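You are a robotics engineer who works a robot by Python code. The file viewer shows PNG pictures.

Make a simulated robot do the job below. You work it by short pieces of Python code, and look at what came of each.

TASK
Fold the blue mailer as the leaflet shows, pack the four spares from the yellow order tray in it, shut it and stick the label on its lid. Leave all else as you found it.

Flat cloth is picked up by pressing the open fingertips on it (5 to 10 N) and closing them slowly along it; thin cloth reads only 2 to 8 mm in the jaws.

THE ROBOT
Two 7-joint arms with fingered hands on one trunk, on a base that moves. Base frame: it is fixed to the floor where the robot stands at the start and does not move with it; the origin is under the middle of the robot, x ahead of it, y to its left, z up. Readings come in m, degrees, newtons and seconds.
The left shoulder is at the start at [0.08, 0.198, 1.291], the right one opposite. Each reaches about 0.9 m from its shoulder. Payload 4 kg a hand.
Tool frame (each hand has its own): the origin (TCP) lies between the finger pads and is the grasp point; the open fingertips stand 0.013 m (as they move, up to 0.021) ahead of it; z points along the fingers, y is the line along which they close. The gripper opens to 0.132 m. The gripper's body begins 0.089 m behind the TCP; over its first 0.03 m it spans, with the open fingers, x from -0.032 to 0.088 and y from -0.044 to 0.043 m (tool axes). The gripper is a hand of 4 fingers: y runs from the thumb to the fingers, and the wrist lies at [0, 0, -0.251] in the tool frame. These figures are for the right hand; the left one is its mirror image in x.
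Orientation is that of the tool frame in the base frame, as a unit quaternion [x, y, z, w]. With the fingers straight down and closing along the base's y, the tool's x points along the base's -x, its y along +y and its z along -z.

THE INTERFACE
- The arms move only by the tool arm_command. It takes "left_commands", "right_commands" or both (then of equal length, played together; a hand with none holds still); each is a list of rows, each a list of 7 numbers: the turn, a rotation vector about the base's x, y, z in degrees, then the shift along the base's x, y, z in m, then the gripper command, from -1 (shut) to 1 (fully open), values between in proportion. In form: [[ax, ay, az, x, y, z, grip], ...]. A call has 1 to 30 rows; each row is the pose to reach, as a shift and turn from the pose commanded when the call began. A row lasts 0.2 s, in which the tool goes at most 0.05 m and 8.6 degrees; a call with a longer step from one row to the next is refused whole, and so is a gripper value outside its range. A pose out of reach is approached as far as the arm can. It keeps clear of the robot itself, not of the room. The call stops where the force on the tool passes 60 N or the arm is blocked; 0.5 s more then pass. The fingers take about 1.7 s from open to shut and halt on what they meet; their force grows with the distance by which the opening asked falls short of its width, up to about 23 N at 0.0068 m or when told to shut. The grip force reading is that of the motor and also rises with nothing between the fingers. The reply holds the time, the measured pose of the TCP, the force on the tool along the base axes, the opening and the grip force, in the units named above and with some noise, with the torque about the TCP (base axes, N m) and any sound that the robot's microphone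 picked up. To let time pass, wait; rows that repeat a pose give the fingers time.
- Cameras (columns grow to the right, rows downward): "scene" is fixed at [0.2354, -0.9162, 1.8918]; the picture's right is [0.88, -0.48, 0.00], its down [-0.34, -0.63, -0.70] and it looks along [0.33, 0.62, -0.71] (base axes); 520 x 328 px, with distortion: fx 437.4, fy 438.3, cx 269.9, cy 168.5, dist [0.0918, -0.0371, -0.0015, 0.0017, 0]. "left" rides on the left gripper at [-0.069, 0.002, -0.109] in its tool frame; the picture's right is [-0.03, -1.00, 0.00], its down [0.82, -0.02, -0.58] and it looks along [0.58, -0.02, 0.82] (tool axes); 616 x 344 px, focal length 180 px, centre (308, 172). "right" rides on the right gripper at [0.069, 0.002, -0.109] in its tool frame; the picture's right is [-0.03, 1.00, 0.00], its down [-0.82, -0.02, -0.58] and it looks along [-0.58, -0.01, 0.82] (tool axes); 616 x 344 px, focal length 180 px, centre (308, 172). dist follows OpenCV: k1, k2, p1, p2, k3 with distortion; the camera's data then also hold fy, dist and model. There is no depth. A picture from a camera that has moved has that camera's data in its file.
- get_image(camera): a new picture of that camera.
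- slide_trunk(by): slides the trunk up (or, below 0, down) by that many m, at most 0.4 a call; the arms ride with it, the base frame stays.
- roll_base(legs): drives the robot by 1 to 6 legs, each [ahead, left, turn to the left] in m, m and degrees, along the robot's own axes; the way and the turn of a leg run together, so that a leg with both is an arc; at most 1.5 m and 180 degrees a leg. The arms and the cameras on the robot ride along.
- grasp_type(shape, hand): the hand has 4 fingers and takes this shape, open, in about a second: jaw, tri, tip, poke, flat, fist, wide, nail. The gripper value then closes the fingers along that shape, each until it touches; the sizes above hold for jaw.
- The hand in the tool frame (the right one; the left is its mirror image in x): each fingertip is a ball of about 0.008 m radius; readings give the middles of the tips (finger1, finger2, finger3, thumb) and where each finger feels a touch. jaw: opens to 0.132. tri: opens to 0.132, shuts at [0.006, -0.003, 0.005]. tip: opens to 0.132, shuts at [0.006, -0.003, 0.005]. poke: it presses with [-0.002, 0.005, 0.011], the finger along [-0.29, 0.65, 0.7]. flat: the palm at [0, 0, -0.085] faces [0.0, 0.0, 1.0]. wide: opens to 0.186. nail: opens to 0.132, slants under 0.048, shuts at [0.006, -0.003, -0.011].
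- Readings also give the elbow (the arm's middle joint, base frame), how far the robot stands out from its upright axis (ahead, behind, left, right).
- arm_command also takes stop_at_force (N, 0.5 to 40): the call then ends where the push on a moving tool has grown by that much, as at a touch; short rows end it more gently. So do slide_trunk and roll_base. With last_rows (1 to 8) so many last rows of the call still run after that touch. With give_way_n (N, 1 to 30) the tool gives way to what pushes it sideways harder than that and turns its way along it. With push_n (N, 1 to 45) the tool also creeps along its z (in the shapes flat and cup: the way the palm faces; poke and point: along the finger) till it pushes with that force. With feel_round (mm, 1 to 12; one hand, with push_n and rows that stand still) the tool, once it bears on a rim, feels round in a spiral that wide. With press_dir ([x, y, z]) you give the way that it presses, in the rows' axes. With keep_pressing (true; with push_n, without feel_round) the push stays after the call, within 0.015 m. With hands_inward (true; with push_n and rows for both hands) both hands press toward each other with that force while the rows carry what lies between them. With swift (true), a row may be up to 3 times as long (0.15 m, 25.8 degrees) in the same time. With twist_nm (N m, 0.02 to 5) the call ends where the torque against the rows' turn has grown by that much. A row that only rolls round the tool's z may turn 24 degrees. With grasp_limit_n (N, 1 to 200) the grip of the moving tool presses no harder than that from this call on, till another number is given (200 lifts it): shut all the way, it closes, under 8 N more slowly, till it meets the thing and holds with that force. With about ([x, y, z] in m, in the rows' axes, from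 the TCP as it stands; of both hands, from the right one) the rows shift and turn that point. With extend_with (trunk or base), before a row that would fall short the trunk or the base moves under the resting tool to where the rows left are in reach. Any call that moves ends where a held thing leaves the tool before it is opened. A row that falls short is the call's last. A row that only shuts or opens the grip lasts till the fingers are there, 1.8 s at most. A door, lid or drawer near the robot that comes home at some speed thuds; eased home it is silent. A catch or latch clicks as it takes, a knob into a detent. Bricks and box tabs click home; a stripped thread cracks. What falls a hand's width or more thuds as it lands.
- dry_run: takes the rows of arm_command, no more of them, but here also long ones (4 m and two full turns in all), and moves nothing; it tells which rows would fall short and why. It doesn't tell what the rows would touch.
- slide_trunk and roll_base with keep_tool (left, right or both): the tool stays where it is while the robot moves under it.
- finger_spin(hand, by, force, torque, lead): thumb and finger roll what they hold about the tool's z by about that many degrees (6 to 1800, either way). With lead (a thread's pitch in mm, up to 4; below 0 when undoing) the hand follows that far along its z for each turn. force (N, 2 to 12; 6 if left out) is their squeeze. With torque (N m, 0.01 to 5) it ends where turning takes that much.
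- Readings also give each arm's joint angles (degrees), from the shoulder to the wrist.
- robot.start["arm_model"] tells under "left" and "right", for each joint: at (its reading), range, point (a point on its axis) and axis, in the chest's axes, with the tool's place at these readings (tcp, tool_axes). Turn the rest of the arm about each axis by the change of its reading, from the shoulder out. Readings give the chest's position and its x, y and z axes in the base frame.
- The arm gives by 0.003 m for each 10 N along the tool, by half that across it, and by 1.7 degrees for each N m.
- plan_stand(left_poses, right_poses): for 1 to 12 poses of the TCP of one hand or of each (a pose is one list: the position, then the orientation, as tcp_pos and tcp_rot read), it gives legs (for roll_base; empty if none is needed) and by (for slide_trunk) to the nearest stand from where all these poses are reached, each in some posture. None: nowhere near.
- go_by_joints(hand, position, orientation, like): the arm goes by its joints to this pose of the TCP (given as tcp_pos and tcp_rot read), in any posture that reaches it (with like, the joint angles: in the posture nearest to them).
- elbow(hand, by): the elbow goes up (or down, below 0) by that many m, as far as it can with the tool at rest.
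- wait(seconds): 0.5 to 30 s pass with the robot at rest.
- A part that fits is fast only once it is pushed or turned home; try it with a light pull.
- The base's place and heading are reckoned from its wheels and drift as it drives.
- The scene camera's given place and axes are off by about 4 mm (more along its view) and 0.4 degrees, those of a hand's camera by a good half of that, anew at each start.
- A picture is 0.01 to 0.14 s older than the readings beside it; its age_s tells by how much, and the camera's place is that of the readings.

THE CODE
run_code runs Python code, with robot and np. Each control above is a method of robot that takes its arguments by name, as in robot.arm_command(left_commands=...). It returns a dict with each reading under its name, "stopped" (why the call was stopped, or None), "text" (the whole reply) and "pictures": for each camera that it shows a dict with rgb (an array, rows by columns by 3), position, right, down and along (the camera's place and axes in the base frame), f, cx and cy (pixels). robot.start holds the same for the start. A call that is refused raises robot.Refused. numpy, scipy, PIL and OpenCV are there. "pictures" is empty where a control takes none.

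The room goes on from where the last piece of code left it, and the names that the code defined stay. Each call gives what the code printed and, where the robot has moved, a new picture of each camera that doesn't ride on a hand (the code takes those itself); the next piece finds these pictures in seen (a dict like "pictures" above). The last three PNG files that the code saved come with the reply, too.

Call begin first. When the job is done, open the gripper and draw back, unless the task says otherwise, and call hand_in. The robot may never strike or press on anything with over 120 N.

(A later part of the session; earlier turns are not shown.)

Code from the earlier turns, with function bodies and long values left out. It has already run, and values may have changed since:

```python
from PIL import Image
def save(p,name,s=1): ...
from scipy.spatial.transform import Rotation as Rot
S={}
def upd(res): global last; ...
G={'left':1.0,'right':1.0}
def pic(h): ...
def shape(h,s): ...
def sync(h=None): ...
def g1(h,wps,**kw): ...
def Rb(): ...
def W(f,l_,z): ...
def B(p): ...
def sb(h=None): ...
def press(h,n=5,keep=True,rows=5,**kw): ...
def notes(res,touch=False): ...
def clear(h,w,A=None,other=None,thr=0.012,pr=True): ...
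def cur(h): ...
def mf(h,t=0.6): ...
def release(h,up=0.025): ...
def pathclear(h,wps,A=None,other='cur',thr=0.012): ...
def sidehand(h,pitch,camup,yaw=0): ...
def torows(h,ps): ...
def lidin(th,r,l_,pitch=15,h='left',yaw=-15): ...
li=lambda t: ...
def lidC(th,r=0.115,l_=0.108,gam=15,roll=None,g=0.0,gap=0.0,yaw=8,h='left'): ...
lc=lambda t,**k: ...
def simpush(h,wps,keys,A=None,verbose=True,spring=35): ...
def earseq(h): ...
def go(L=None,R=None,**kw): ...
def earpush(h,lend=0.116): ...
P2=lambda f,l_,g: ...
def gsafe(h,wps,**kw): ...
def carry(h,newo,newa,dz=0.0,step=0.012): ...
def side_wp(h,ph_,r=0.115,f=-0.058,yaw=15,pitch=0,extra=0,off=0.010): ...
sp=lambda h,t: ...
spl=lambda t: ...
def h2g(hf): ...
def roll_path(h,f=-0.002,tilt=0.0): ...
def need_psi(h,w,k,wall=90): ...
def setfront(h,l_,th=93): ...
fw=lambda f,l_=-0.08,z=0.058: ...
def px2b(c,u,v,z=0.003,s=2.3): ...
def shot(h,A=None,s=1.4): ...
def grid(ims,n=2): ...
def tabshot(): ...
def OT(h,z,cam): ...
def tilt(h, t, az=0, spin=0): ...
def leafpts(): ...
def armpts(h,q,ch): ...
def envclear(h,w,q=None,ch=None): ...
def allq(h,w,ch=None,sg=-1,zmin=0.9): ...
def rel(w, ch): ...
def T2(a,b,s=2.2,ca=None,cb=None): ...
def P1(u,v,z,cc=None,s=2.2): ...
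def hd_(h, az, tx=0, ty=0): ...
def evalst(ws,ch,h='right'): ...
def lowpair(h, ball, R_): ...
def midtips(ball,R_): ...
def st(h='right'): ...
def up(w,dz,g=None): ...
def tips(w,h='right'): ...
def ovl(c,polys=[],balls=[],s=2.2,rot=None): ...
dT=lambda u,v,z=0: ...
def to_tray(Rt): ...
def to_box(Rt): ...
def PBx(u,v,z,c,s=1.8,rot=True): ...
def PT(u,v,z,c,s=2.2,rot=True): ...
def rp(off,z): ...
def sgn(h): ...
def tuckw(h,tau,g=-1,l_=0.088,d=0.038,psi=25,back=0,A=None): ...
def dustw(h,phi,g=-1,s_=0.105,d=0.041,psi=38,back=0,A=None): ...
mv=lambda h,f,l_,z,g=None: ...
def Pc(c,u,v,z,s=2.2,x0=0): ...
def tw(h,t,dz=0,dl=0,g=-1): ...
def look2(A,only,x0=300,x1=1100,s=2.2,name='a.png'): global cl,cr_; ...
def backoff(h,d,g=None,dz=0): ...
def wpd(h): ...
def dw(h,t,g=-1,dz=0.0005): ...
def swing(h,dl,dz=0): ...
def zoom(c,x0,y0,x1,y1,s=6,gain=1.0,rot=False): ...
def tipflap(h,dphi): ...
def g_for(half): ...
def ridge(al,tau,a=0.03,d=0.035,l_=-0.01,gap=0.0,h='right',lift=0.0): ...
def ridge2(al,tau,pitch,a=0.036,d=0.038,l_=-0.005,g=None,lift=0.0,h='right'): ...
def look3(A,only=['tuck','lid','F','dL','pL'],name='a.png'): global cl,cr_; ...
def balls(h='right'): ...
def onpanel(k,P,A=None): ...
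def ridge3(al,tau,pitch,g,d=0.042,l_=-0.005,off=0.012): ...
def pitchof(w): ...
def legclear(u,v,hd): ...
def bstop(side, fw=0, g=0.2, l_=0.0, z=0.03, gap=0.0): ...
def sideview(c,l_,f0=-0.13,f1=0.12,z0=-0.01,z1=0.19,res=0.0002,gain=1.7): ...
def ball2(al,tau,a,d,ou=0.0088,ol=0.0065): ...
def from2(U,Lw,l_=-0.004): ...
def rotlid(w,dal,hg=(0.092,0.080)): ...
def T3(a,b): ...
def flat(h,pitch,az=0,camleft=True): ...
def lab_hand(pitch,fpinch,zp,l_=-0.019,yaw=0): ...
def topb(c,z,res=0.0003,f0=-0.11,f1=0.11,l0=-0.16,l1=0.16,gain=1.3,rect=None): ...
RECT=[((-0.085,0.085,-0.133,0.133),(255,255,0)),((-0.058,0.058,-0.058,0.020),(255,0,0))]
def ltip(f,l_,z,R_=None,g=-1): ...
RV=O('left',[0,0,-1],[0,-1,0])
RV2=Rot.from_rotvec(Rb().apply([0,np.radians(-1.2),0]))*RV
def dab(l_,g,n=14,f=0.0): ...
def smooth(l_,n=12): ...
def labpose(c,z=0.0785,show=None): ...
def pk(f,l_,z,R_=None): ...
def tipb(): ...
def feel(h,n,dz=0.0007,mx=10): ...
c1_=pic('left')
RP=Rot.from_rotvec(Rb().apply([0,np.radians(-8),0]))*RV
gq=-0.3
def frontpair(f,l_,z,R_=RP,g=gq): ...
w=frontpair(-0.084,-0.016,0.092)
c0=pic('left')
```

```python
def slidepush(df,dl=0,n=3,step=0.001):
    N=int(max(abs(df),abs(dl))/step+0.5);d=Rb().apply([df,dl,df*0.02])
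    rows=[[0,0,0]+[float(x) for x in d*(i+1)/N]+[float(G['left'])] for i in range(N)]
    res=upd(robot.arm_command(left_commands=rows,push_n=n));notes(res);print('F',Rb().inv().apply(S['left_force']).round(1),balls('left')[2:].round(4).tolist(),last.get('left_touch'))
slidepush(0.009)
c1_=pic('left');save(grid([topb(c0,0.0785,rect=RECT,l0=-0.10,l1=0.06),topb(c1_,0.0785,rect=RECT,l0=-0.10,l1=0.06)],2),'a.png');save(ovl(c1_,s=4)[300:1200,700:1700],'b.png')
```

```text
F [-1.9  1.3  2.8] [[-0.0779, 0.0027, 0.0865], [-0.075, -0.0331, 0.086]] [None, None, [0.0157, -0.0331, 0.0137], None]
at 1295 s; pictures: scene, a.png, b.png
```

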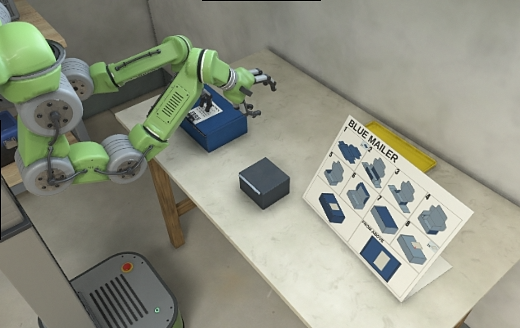

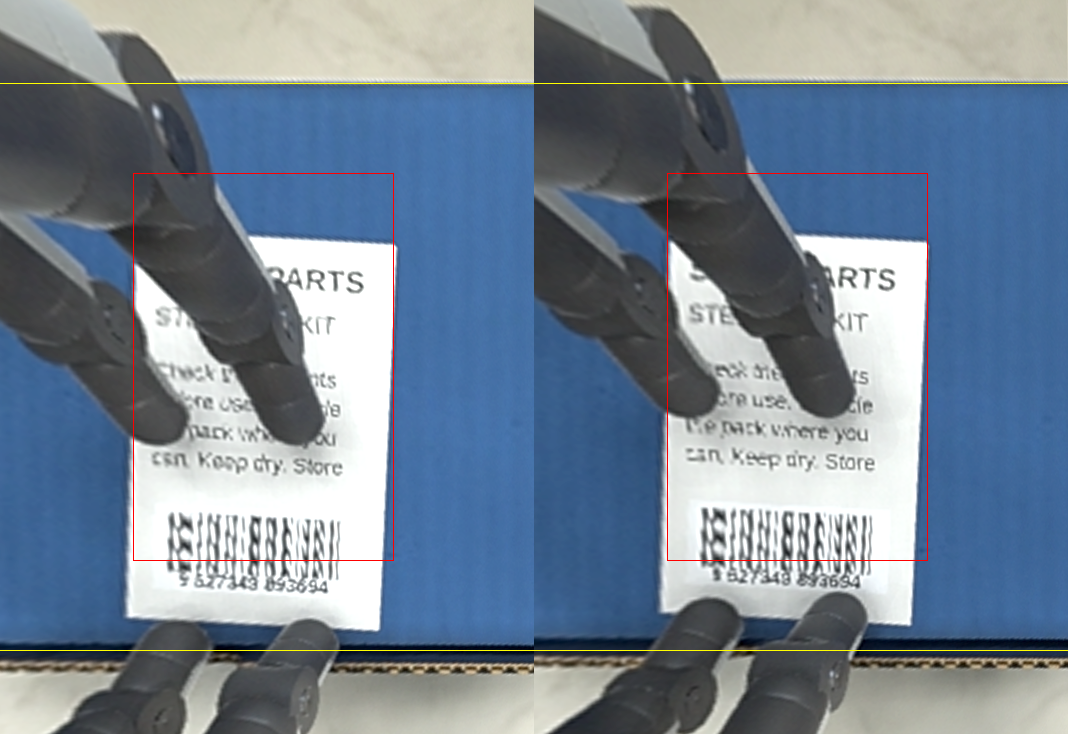

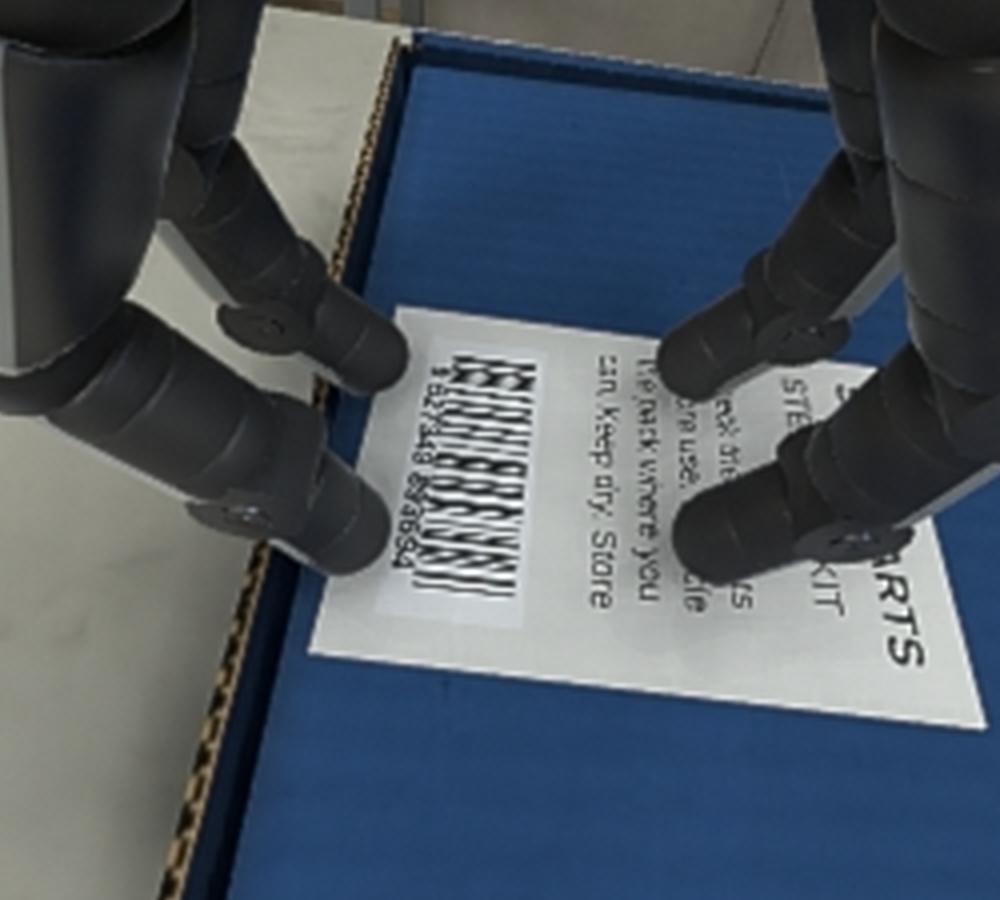

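```python
release('left',0.012);g1('left',[mv('left',0,0,0.01)])
RS=sidehand('right',30,1,10)
def rhold(z,l_=-0.124,f=0.0,g=0.6): return (W(f,l_,z)-RS.apply([-0.018,0,0.005]),RS,g)
w=rhold(0.088);print(B(tips(w)).round(3),clear('right',w,None,cur('left')),allq('right',w,None,-1,0.5)[:2])
RS=sidehand('right',30,1,0);w=rhold(0.088);print(B(tips(w)).round(3),clear('right',w,None,cur('left')),allq('right',w,None,-1,0.5)[:2])
sync('right');wps=[rhold(0.16,-0.2),rhold(0.11)];print(pathclear('right',wps));sb()
```

```text
[[ 0.059 -0.134  0.088]
 [-0.059 -0.114  0.088]
 [ 0.063 -0.117  0.119]
 [-0.056 -0.096  0.119]] {'eFR': (8, 'fing'), 'eBR': (6, 'fing'), 'sR': (1, 'fing'), 'pR': (1, 'fing'), 'iR': (4, 'fing'), 'lid': (2, 'fing'), 'dR': (3, 'fing')} (array([   9.1251,    9.0847,   34.782 ,   52.1333,   96.782 , -112.3407,   42.4067]), np.float64(49.78197734284446))
[[ 0.06  -0.124  0.088]
 [-0.06  -0.124  0.088]
 [ 0.06  -0.106  0.119]
 [-0.06  -0.106  0.119]] {'eFR': (3, 'fing'), 'eBR': (4, 'fing'), 'sR': (2, 'fing'), 'pR': (0, 'fing'), 'iR': (0, 'fing'), 'lid': (2, 'fing'), 'dR': (2, 'fing')} (array([   8.8456,   19.5016,   29.8247,   42.6736,  101.9551, -121.908 ,   39.3393]), np.float64(40.673638841401356))
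{}
left box p [-0.0469 -0.0153  0.1172] err [-0.6  0.1  1.6] 0.1 F [-0.9  0.2 -1.5] w 0.0477 gf 0.0 J [ -20   -7   80   34   40 -123   62]
right box p [ 0.0191 -0.2974  0.2799] err [0. 0. 0.] 0.0 F [ 0.6 -0.3  0.2] w 0.0656 gf 0.1 J [   7  -21   77   76   39 -106   29]
at 1296 s; pictures: scene
```

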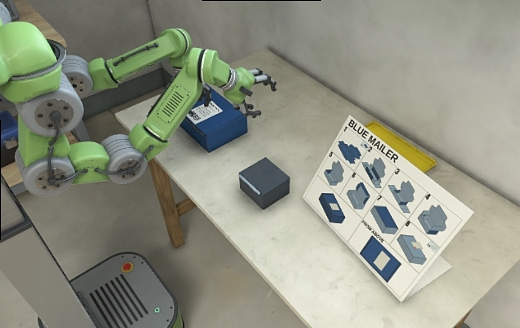

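```python
g1('right',wps,step=0.025,astep=5);sync('right');upd(robot.wait(seconds=0.5));print(balls('right'))
gsafe('right',[rhold(0.083,-0.1235)],step=0.002,stop_at_force=3);print(balls('right'),last.get('right_touch'))
press('right',18,keep=True,rows=8,press_dir=[0,0,-1]);sb('right');print(balls('right'),last.get('right_touch'))
cr_=pic('right');save(topb(cr_,0.0785,rect=RECT),'a.png')
```

```text
[[ 0.0611 -0.106   0.1402]
 [ 0.0614 -0.1239  0.1093]
 [-0.0591 -0.1239  0.1103]
 [-0.0601 -0.1054  0.1404]]
  >> stopped in row 14 (right hand): the force on the tool changed by as much as was asked; the commanded pose now lies on the row's line, as far along as the tool got
[[ 0.0591 -0.1041  0.1187]
 [ 0.0606 -0.1219  0.0872]
 [-0.0624 -0.1227  0.0885]
 [-0.0621 -0.1037  0.1184]] [None, [-0.0242, 0.0607, 0.0083], [-0.0267, -0.0616, 0.007], None]
right box p [ 0.001  -0.1188  0.1056] err [0. 0. 0.] 0.0 F [-4.3  1.4 18.7] w 0.1059 gf 0.0 J [   9   15   50   20   98 -116   29]
[[ 0.0606 -0.1053  0.1192]
 [ 0.0624 -0.1237  0.0877]
 [-0.0605 -0.1232  0.0868]
 [-0.0606 -0.1043  0.1169]] [None, [-0.0224, 0.0645, 0.0129], [-0.0245, -0.0615, 0.0062], None]
at 1306 s; pictures: scene, a.png
```

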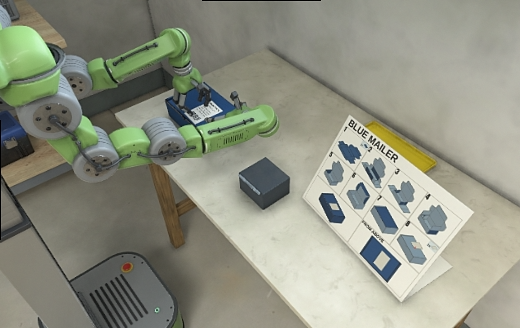

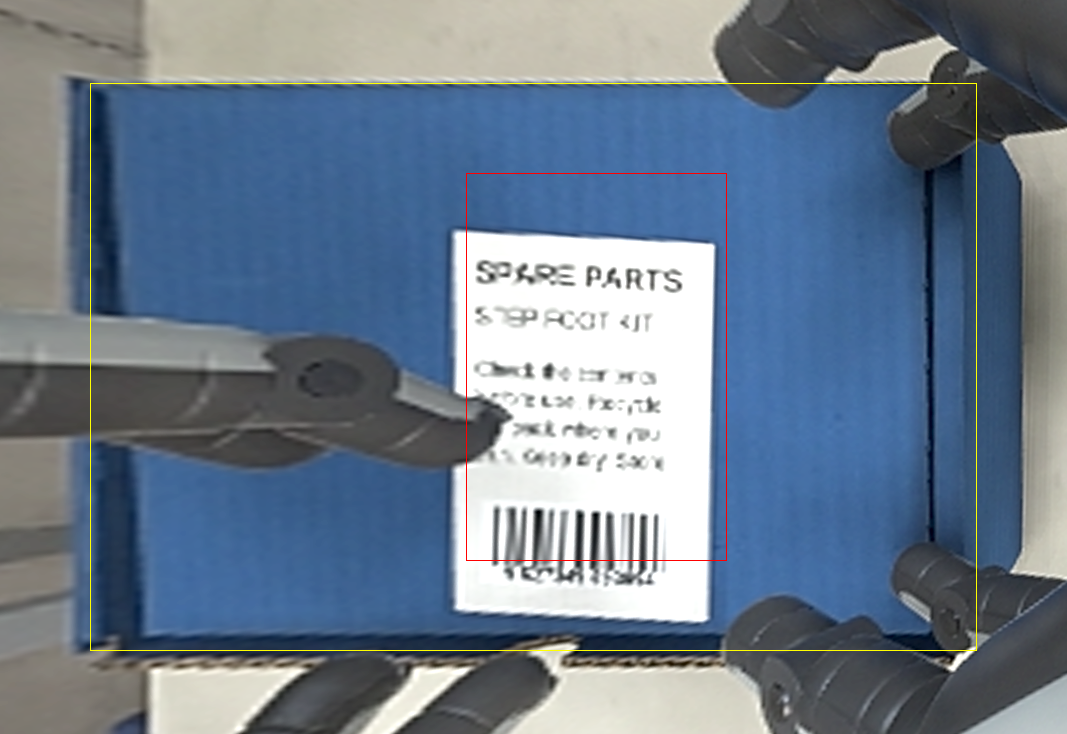

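```python
sync('left');w=frontpair(-0.083,-0.017,0.090)
g1('left',[up(w,0.008),w],step=0.008);sync('left')
gsafe('left',[mv('left',0,0,-0.007)],step=0.001,stop_at_force=3);print(balls('left')[2:],last.get('left_touch'))
press('left',8,keep=False,rows=5);print(balls('left')[2:],last.get('left_touch'))
ims=[topb(pic('right'),0.0785,rect=RECT,l0=-0.08,l1=0.04)]
for i in range(3):
    slidepush(0.003,n=8,step=0.0006);ims.append(topb(pic('right'),0.0785,rect=RECT,l0=-0.08,l1=0.04))
save(grid(ims,4),'a.png');sb('right')
```

```text
>> stopped in row 7 (left hand): the force on the tool changed by as much as was asked; the commanded pose now lies on the row's line, as far along as the tool got
[[-0.0848  0.0006  0.084 ]
 [-0.0842 -0.0364  0.0856]] [None, None, None, [-0.0187, -0.0357, 0.011]]
[[-0.084  -0.0003  0.0825]
 [-0.0837 -0.0361  0.0832]] [None, None, [0.019, -0.0312, 0.0127], [-0.0181, -0.0357, 0.0088]]
F [-2.9  0.1  7.9] [[-0.0836, -0.0005, 0.0825], [-0.0833, -0.0371, 0.0819]] [None, None, [0.0191, -0.0325, 0.0142], [-0.0189, -0.0364, 0.0109]]
F [-6.5  0.5  6.4] [[-0.0821, 0.0019, 0.0839], [-0.079, -0.0361, 0.0832]] [None, None, [0.0179, -0.0331, 0.0125], [-0.0161, -0.0316, 0.0125]]
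F [-2.4 -0.2  3.6] [[-0.0744, 0.0009, 0.084], [-0.0715, -0.0358, 0.084]] [None, None, [0.0197, -0.0301, 0.0129], [-0.0191, -0.0275, 0.0117]]
right box p [ 0.0028 -0.1181  0.1055] err [ 1.8  0.7 -0.1] 0.2 F [ 3.8  1.5 18.6] w 0.1053 gf 0.0 J [   9   15   50   20   98 -116   29]
at 1317 s; pictures: scene, a.png
```

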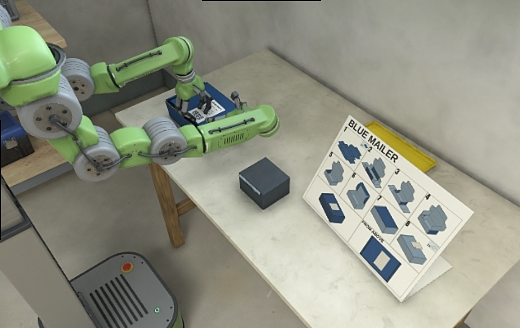

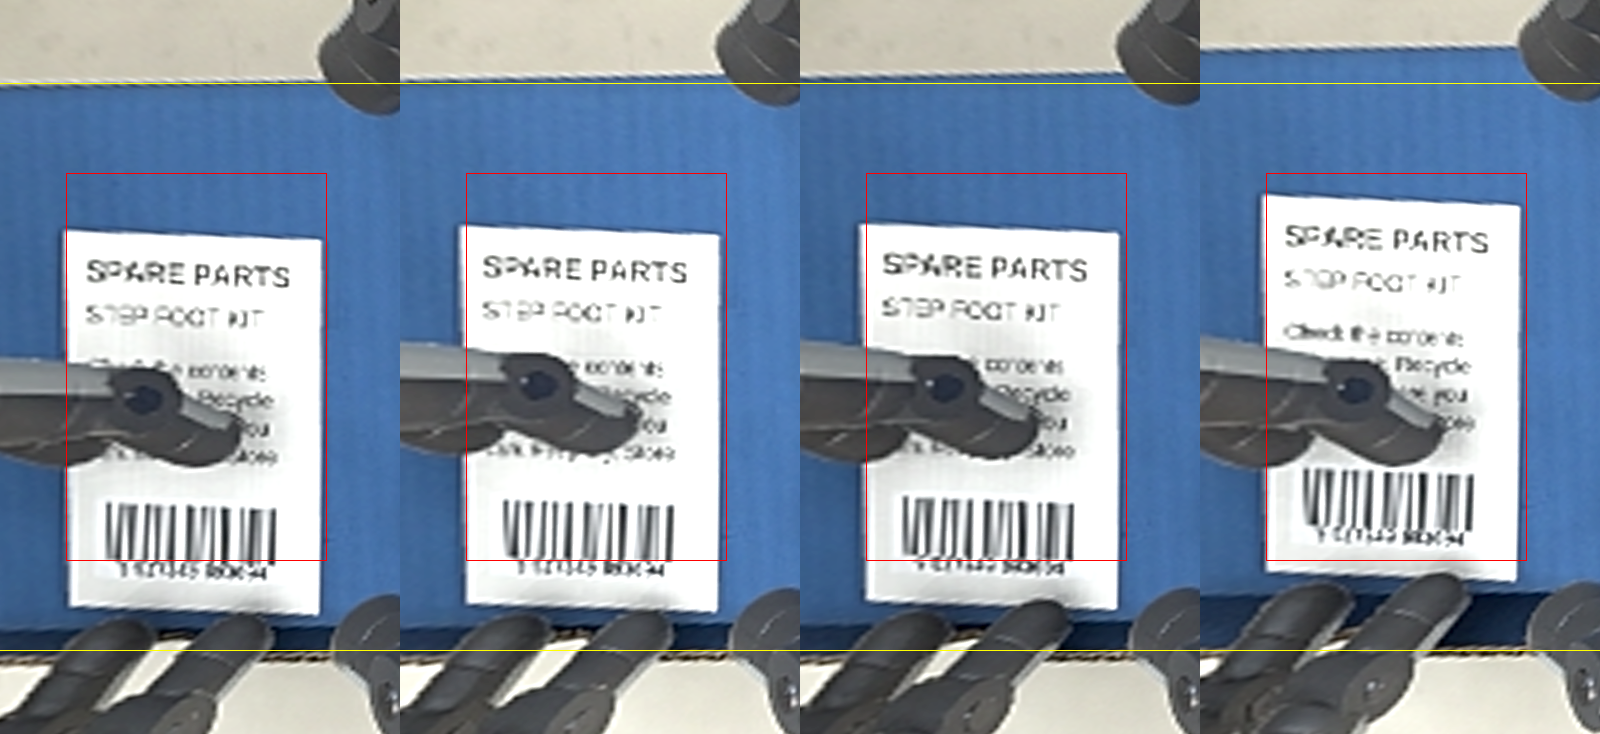

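```python
def rel2(h,up_=0.012):
    sync(h);F=np.linalg.norm(S[h+'_force']);gsafe(h,[mv(h,0,0,up_+F*0.00045)],step=0.008,check=False);sync(h)
rel2('left',0.03);g1('left',[mv('left',0.03,0.02,0.03)]);upd(robot.wait(seconds=1.5))
cr_=pic('right');cl=pic('left');save(grid([topb(cr_,0.0785,rect=RECT),topb(cl,0.0785,rect=RECT)],1),'a.png')
```

```text
>> stopped in row 3 (left hand): the held thing left the tool; the commanded pose is now the measured one
at 1321 s; pictures: scene, a.png
```

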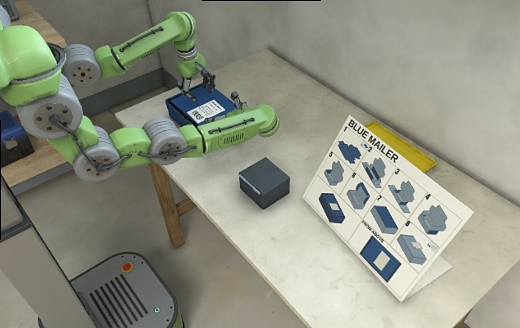

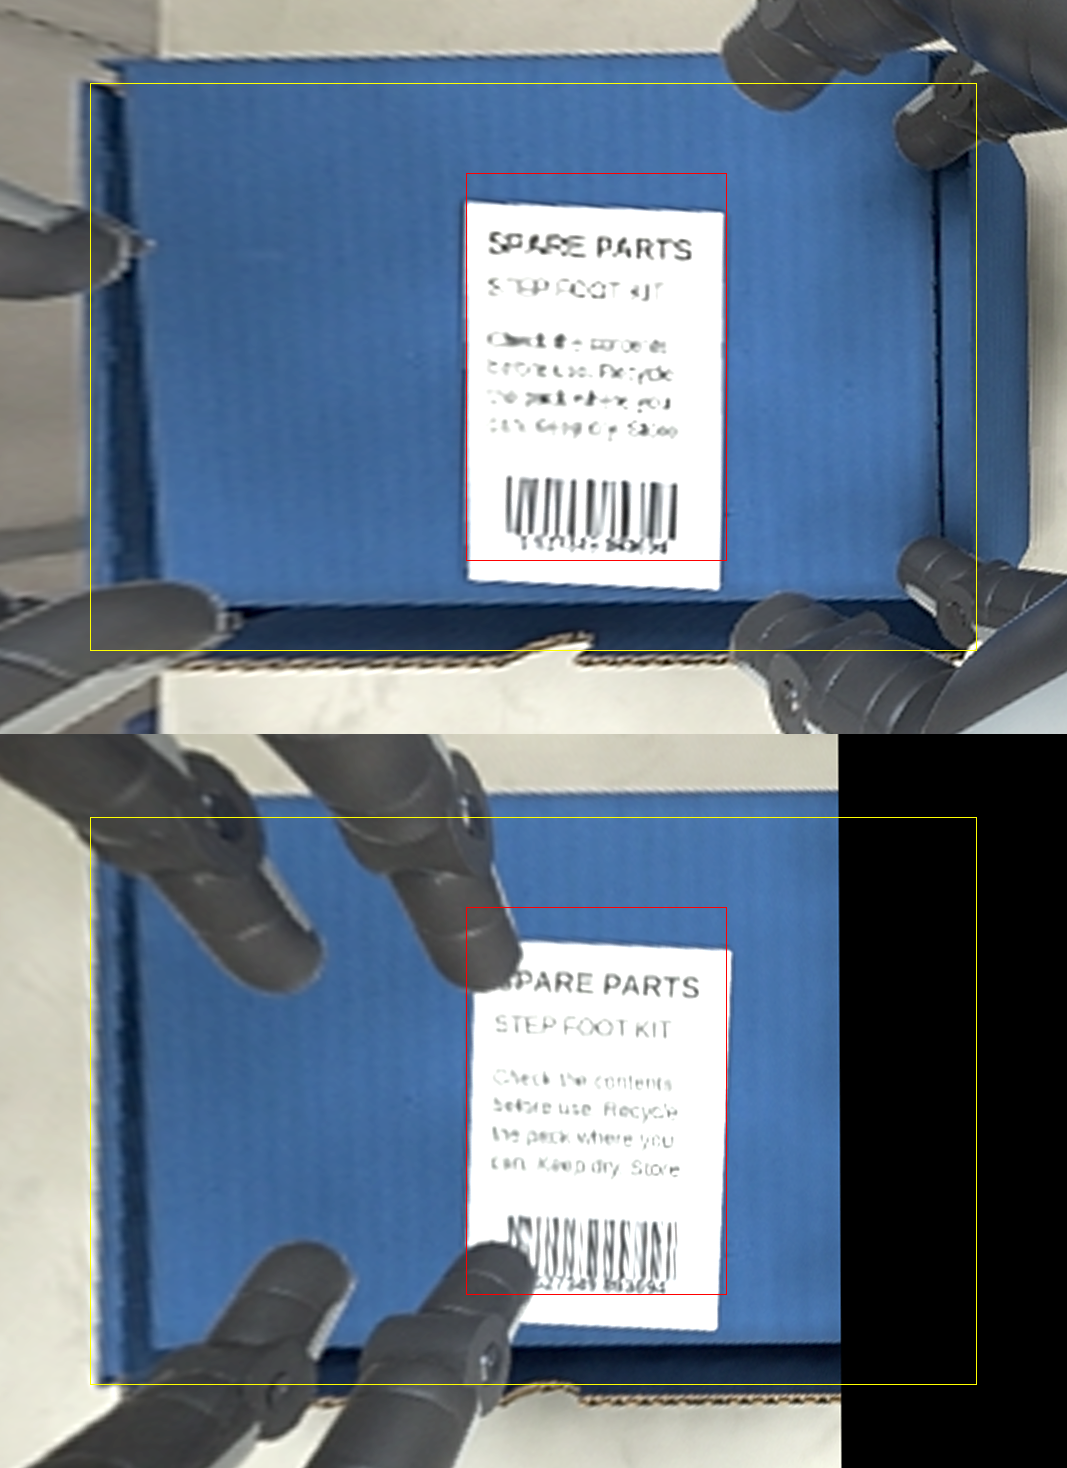

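```python
import inspect
cR=pic('right');cL=pic('left');cS=robot.get_image(camera='scene')['pictures']['scene']
save(cR,'r.png',2);save(cL,'l.png',2)
save(topb(cR,0.078,rect=RECT),'t.png')
print(RECT, balls('left'), balls('right'))
print(S.keys())
```

```text
[((-0.085, 0.085, -0.133, 0.133), (255, 255, 0)), ((-0.058, 0.058, -0.058, 0.02), (255, 0, 0))] [[ 0.0152 -0.0141  0.1499]
 [ 0.0135  0.0215  0.1499]
 [-0.0457  0.0212  0.1422]
 [-0.0457 -0.0152  0.1426]] [[ 0.0607 -0.1057  0.1193]
 [ 0.062  -0.124   0.0889]
 [-0.0586 -0.1235  0.0858]
 [-0.0605 -0.105   0.1166]]
dict_keys(['stopped', 'time_s', 'left_tcp_pos', 'left_tcp_rot', 'left_force', 'left_moment', 'left_grip_width', 'left_gripper_force', 'left_shape', 'left_fingertips', 'left_joint angles', 'left_elbow', 'right_tcp_pos', 'right_tcp_rot', 'right_force', 'right_moment', 'right_grip_width', 'right_gripper_force', 'right_shape', 'right_fingertips', 'right_joint angles', 'right_elbow', 'trunk travel left (down, up)', 'robot x, y, heading', 'stands out', 'chest position', 'chest axes', 'arm_model', 'right hand out of reach, approached as far as the arm can', "right joints allow a turn about the tool's z of", 'right_touch', 'stopped in row 11 (right hand)', 'left_mean force', 'right_mean force', 'stopped in row 15 (right hand)', "left joints allow a turn about the tool's z of", 'left_touch', 'stopped in row 6 (left hand)', 'left_still pressing with', 'stopped in row 8 (right hand)', 'stopped in row 7 (left hand)', 'stopped in row 4 (left hand)', 'stops so far', 'stopped in row 4 (right hand)', 'stopped in row 3 (left hand)', 'right_still pressing with', 'stopped in row 2 (right hand)', 'stopped in row 5 (right hand)', 'stopped in row 7 (right hand)', 'cut short', 'left hand out of reach, approached as far as the arm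 can', 'stopped in row 14 (left hand)', 'stopped in row 10 (right hand)', 'stopped in row 16 (right hand)', 'heard', 'stopped in row 6 (right hand)', 'stopped in row 9 (left hand)', 'stopped in row 2 (left hand)', 'stopped in row 14 (right hand)'])
at 1321 s; pictures: r.png, l.png, t.png
```

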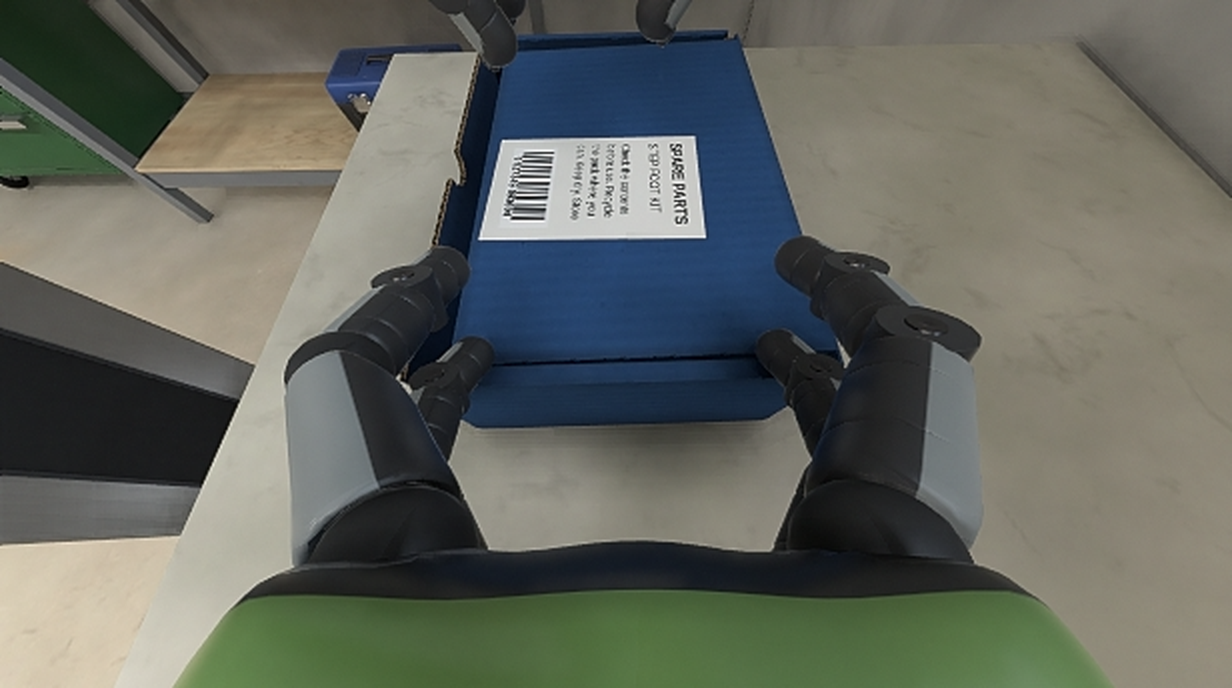

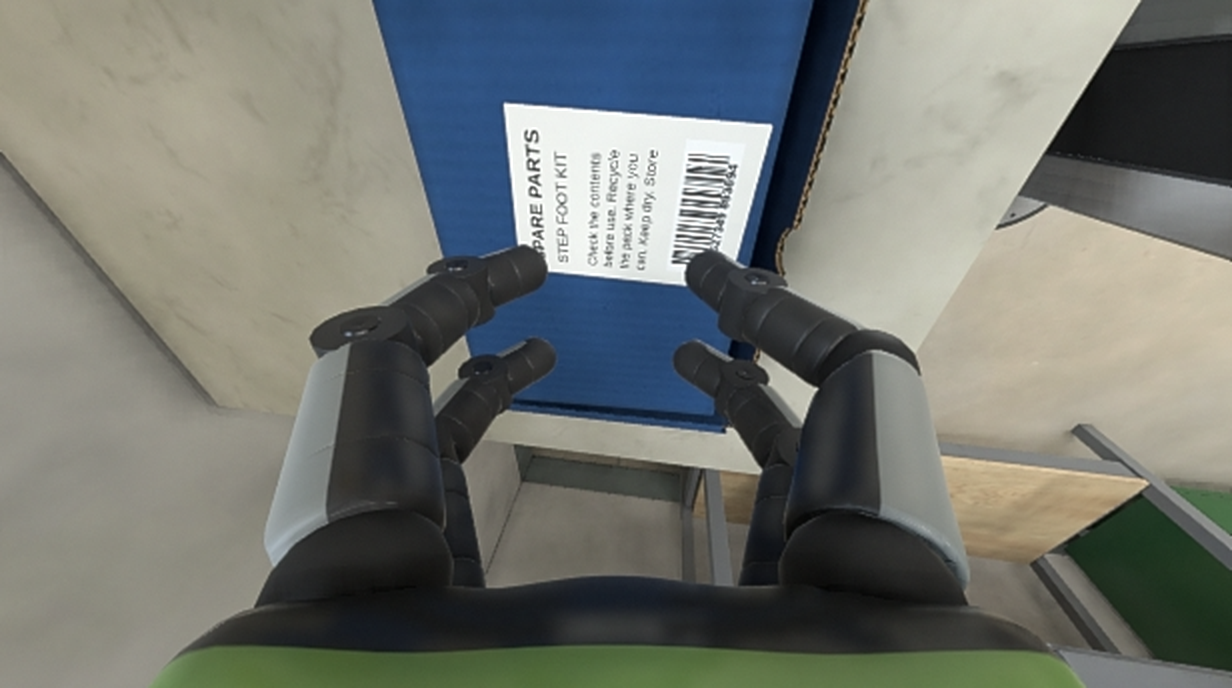

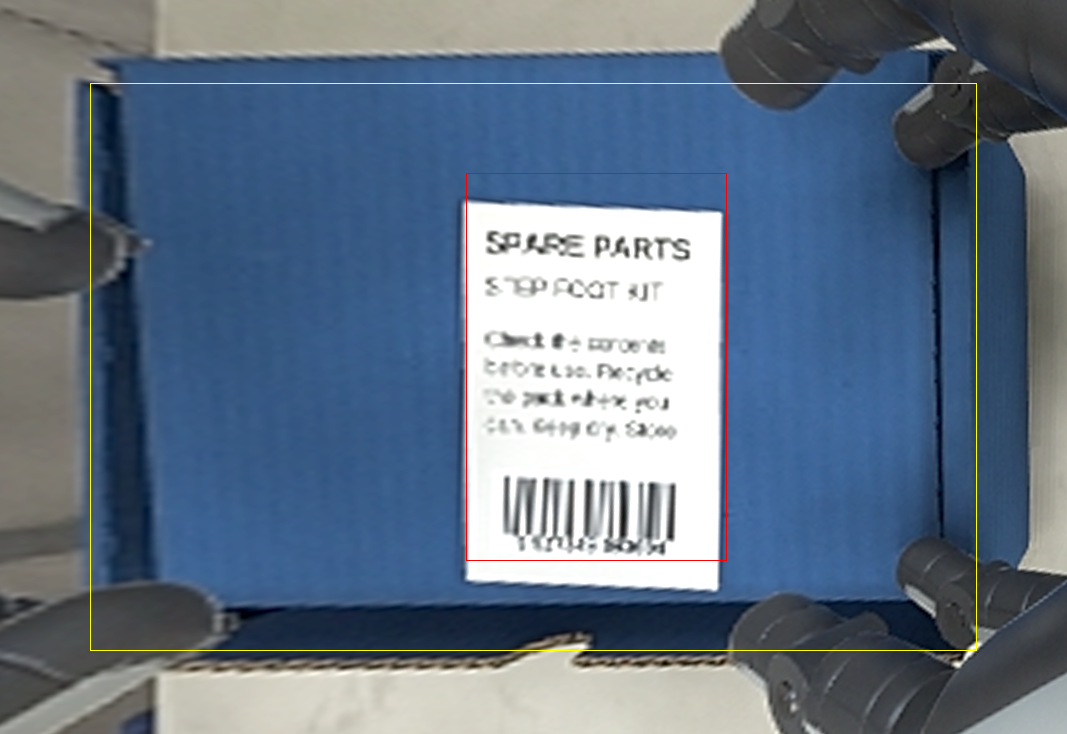

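```python
import os,glob
print(os.getcwd())
fs=sorted(glob.glob('*.png'),key=os.path.getmtime)
print([(f,Image.open(f).size) for f in fs])
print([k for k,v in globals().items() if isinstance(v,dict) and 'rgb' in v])
```

```text
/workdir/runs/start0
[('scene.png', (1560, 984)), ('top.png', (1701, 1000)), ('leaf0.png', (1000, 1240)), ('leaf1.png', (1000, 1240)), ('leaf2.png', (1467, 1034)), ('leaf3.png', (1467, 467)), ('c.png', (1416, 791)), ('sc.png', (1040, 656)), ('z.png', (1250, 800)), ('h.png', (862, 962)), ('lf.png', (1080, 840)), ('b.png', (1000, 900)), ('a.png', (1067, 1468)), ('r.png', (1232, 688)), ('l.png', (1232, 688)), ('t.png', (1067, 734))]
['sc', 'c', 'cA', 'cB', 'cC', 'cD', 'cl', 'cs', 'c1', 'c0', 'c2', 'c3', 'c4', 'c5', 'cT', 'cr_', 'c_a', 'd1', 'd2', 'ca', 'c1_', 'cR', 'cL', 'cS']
at 1321 s; pictures: none, as the robot has not moved
```

View /workdir/runs/start0/leaf2.png

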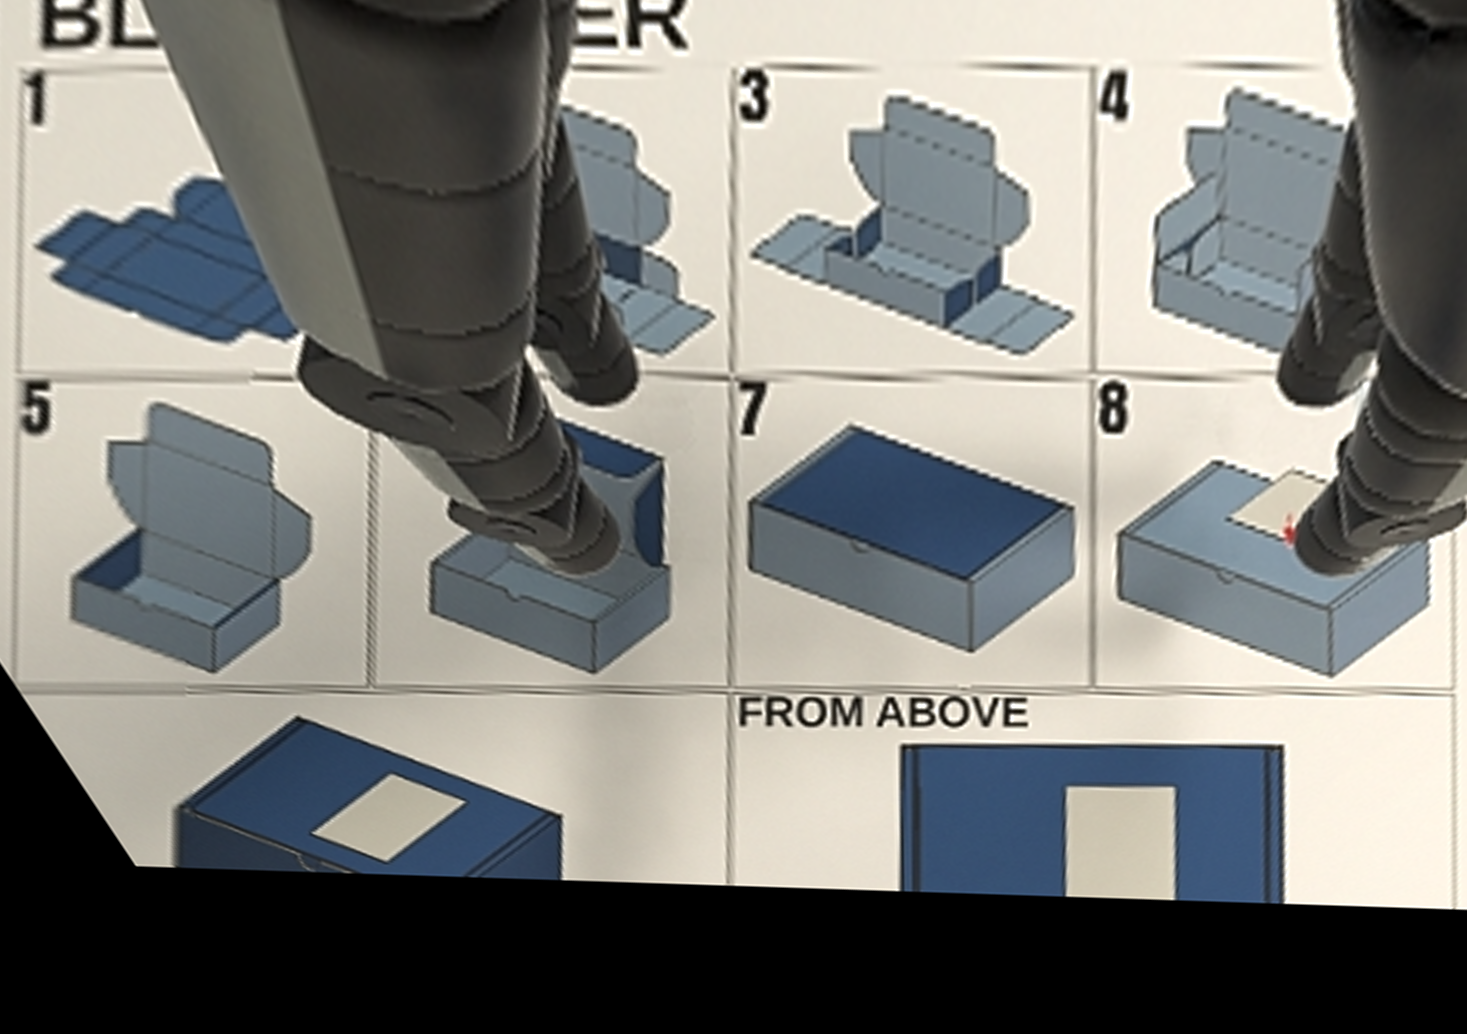

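View /workdir/runs/start0/lf.png

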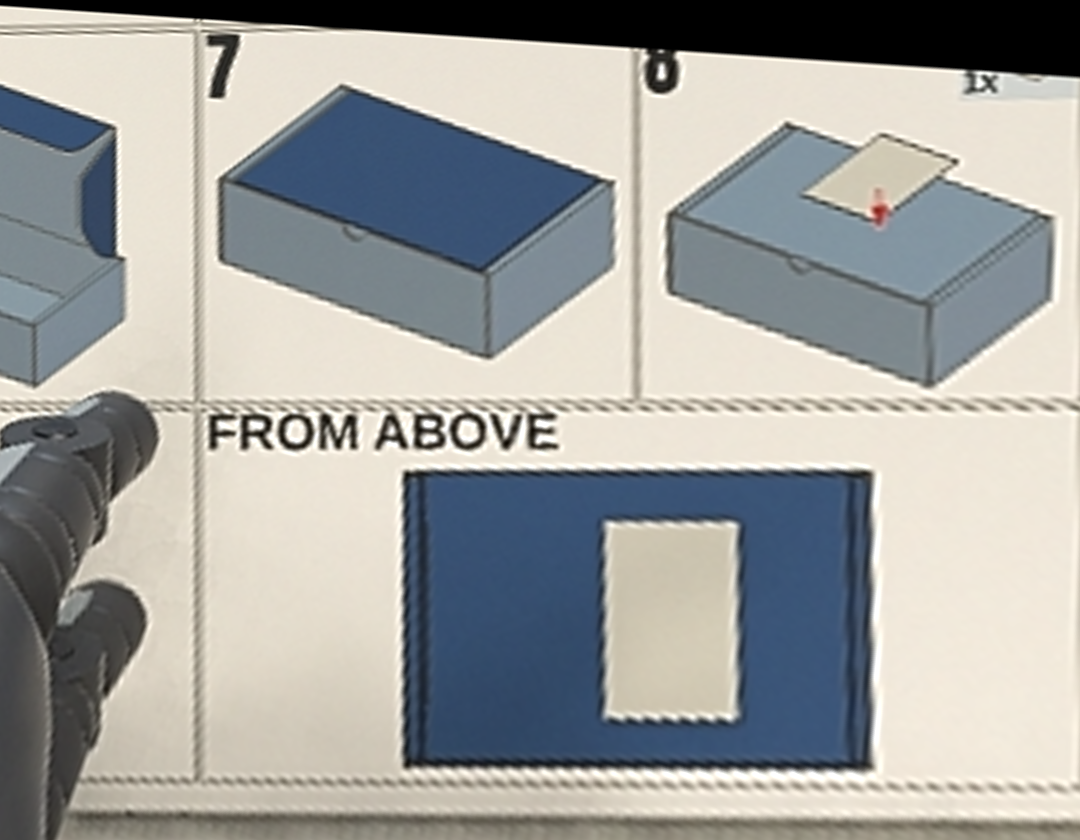

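View /workdir/runs/start0/leaf3.png

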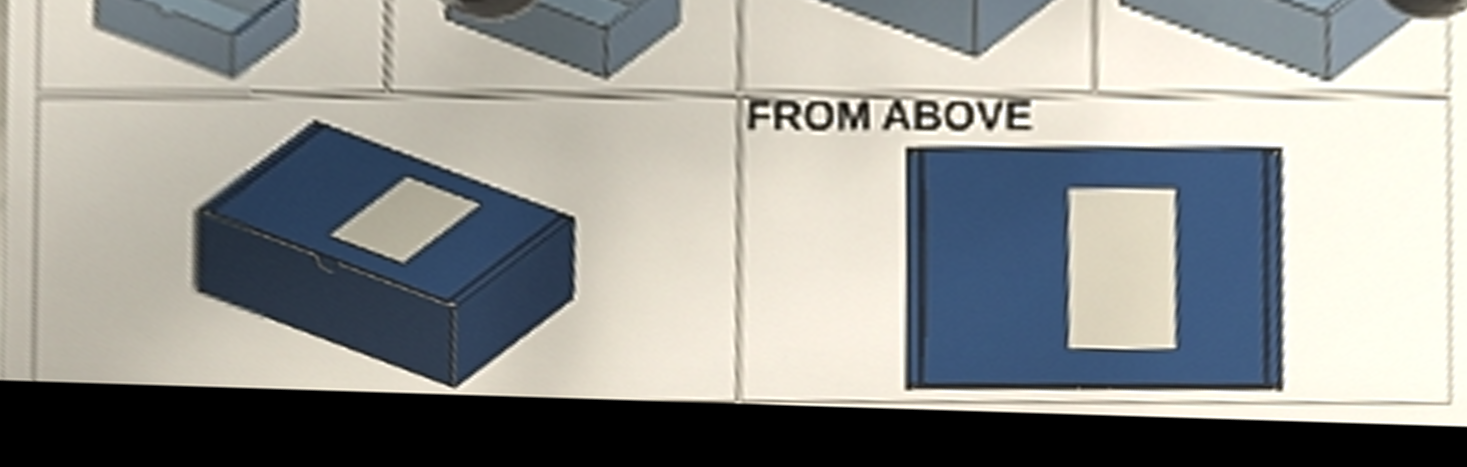

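```python
RQ=Rot.from_rotvec(Rb().apply([np.radians(6),0,0]))*RV2
def sidepair(f,l_,z,R_=RQ,g=-0.3):
    c=[R_.apply([s*0.018,0,0.005]) for s in (1,-1)];c=min(c,key=lambda x:x[2])
    return (W(f,l_,z)-c,R_,g)
w=sidepair(-0.009,0.031,0.093);print(B(tips(w)).round(3),clear('left',w,None,cur('right')),allq('left',w)[:2])
sync('left');g1('left',[up(w,0.02),w],step=0.01);upd(robot.wait(seconds=0.5));sync('left');print(balls('left'))
gsafe('left',[mv('left',0,0,-0.012)],step=0.001,stop_at_force=2.5);print(balls('left'),last.get('left_touch'))
press('left',8,keep=False,rows=6);print(balls('left'),last.get('left_touch'))
c0=pic('right');print(labpose(c0));save(topb(c0,0.0785,rect=RECT),'a.png')
```

```text
[[ 0.02   0.031  0.094]
 [-0.038  0.031  0.092]
 [ 0.02   0.067  0.097]
 [-0.038  0.067  0.096]] {'lid': (6, 'fing')} (array([ -13.1119,   12.4156,   56.5947,   36.9897,   43.8067, -134.6473,   61.1047]), np.float64(29.352670807577454))
[[ 0.0211  0.0308  0.0952]
 [ 0.0193  0.0662  0.0987]
 [-0.0403  0.066   0.0972]
 [-0.0403  0.0297  0.0941]]
  >> stopped in row 11 (left hand): the force on the tool changed by as much as was asked; the commanded pose now lies on the row's line, as far along as the tool got
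[[ 0.0228  0.031   0.0871]
 [ 0.0213  0.0671  0.0903]
 [-0.0383  0.0669  0.089 ]
 [-0.0383  0.0306  0.0858]] [[-0.0233, 0.0305, 0.0149], None, None, None]
[[ 0.023   0.0325  0.0867]
 [ 0.0215  0.0687  0.0896]
 [-0.0382  0.0685  0.0878]
 [-0.0381  0.0322  0.0848]] [[-0.0232, 0.0301, 0.0143], None, None, None]
{'f': -0.0085, 'l': -0.0158, 'w': 0.0772, 'h': 0.1155, 'a': -0.2}
at 1328 s; pictures: scene, a.png
```

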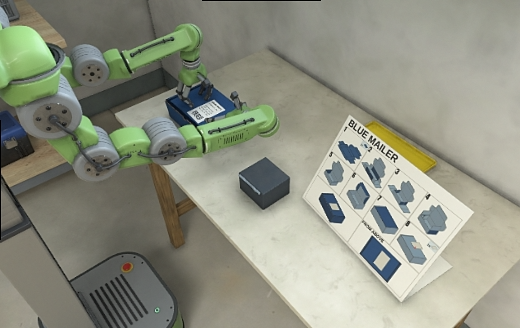

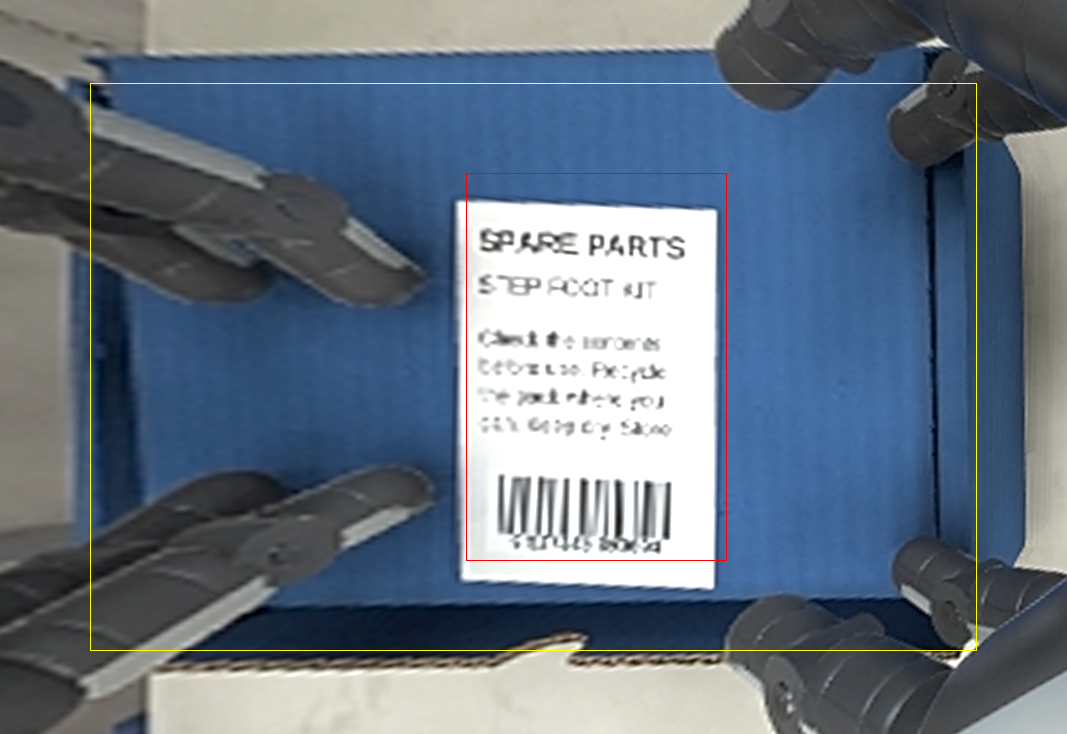

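```python
def slp(df,dl,n,step=0.0007):
    N=max(1,int(max(abs(df),abs(dl))/step+0.5));d=Rb().apply([df,dl,df*0.02])
    rows=[[0,0,0]+[float(x) for x in d*(i+1)/N]+[float(G['left'])] for i in range(N)]
    res=upd(robot.arm_command(left_commands=rows,push_n=n));notes(res)
    b=balls('left');t=last.get('left_touch')
    c=pic('right')
    print('F',Rb().inv().apply(S['left_force']).round(1),'b0',b[0].round(4),'b3',b[3].round(4),t and [x is not None for x in t],labpose(c))
    return c
ims=[topb(c0,0.0785,rect=RECT,l0=-0.08,l1=0.06)]
for i in range(7):
    c=slp(0,-0.002,8)
    if i in(2,4,6): ims.append(topb(c,0.0785,rect=RECT,l0=-0.08,l1=0.06))
save(grid(ims,4),'a.png')
```

```text
F [-2.2  2.5  9.3] b0 [0.0217 0.0304 0.0887] b3 [-0.0393  0.0298  0.0867] [True, False, False, False] {'f': -0.008, 'l': -0.0159, 'w': 0.0771, 'h': 0.1161, 'a': -0.0}
F [-2.7  3.   7.2] b0 [0.0228 0.03   0.0871] b3 [-0.0387  0.0291  0.086 ] [True, False, False, False] {'f': -0.009, 'l': -0.017, 'w': 0.077, 'h': 0.1155, 'a': -0.5}
F [-2.5  4.5  8.1] b0 [0.0248 0.0272 0.0868] b3 [-0.0387  0.0265  0.0862] [True, False, False, False] {'f': -0.0087, 'l': -0.0172, 'w': 0.0767, 'h': 0.1157, 'a': -0.3}
F [-0.3  3.3  8.5] b0 [0.0258 0.0247 0.0879] b3 [-0.0382  0.0247  0.086 ] [True, False, False, False] {'f': -0.0088, 'l': -0.017, 'w': 0.0771, 'h': 0.1152, 'a': -0.5}
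F [-0.1  4.5  7.7] b0 [0.0253 0.0236 0.0895] b3 [-0.0378  0.0223  0.0869] [True, False, False, False] {'f': -0.0088, 'l': -0.0173, 'w': 0.0768, 'h': 0.1154, 'a': -0.3}
F [0.2 6.  8.7] b0 [0.0244 0.0226 0.087 ] b3 [-0.0378  0.0218  0.0851] [True, False, False, False] {'f': -0.0089, 'l': -0.0172, 'w': 0.0765, 'h': 0.1148, 'a': -0.6}
F [0.3 9.7 8.2] b0 [0.0246 0.0223 0.0871] b3 [-0.0376  0.0214  0.0852] [True, False, False, False] {'f': -0.0084, 'l': -0.0171, 'w': 0.0764, 'h': 0.1151, 'a': -0.3}
at 1335 s; pictures: scene, a.png
```

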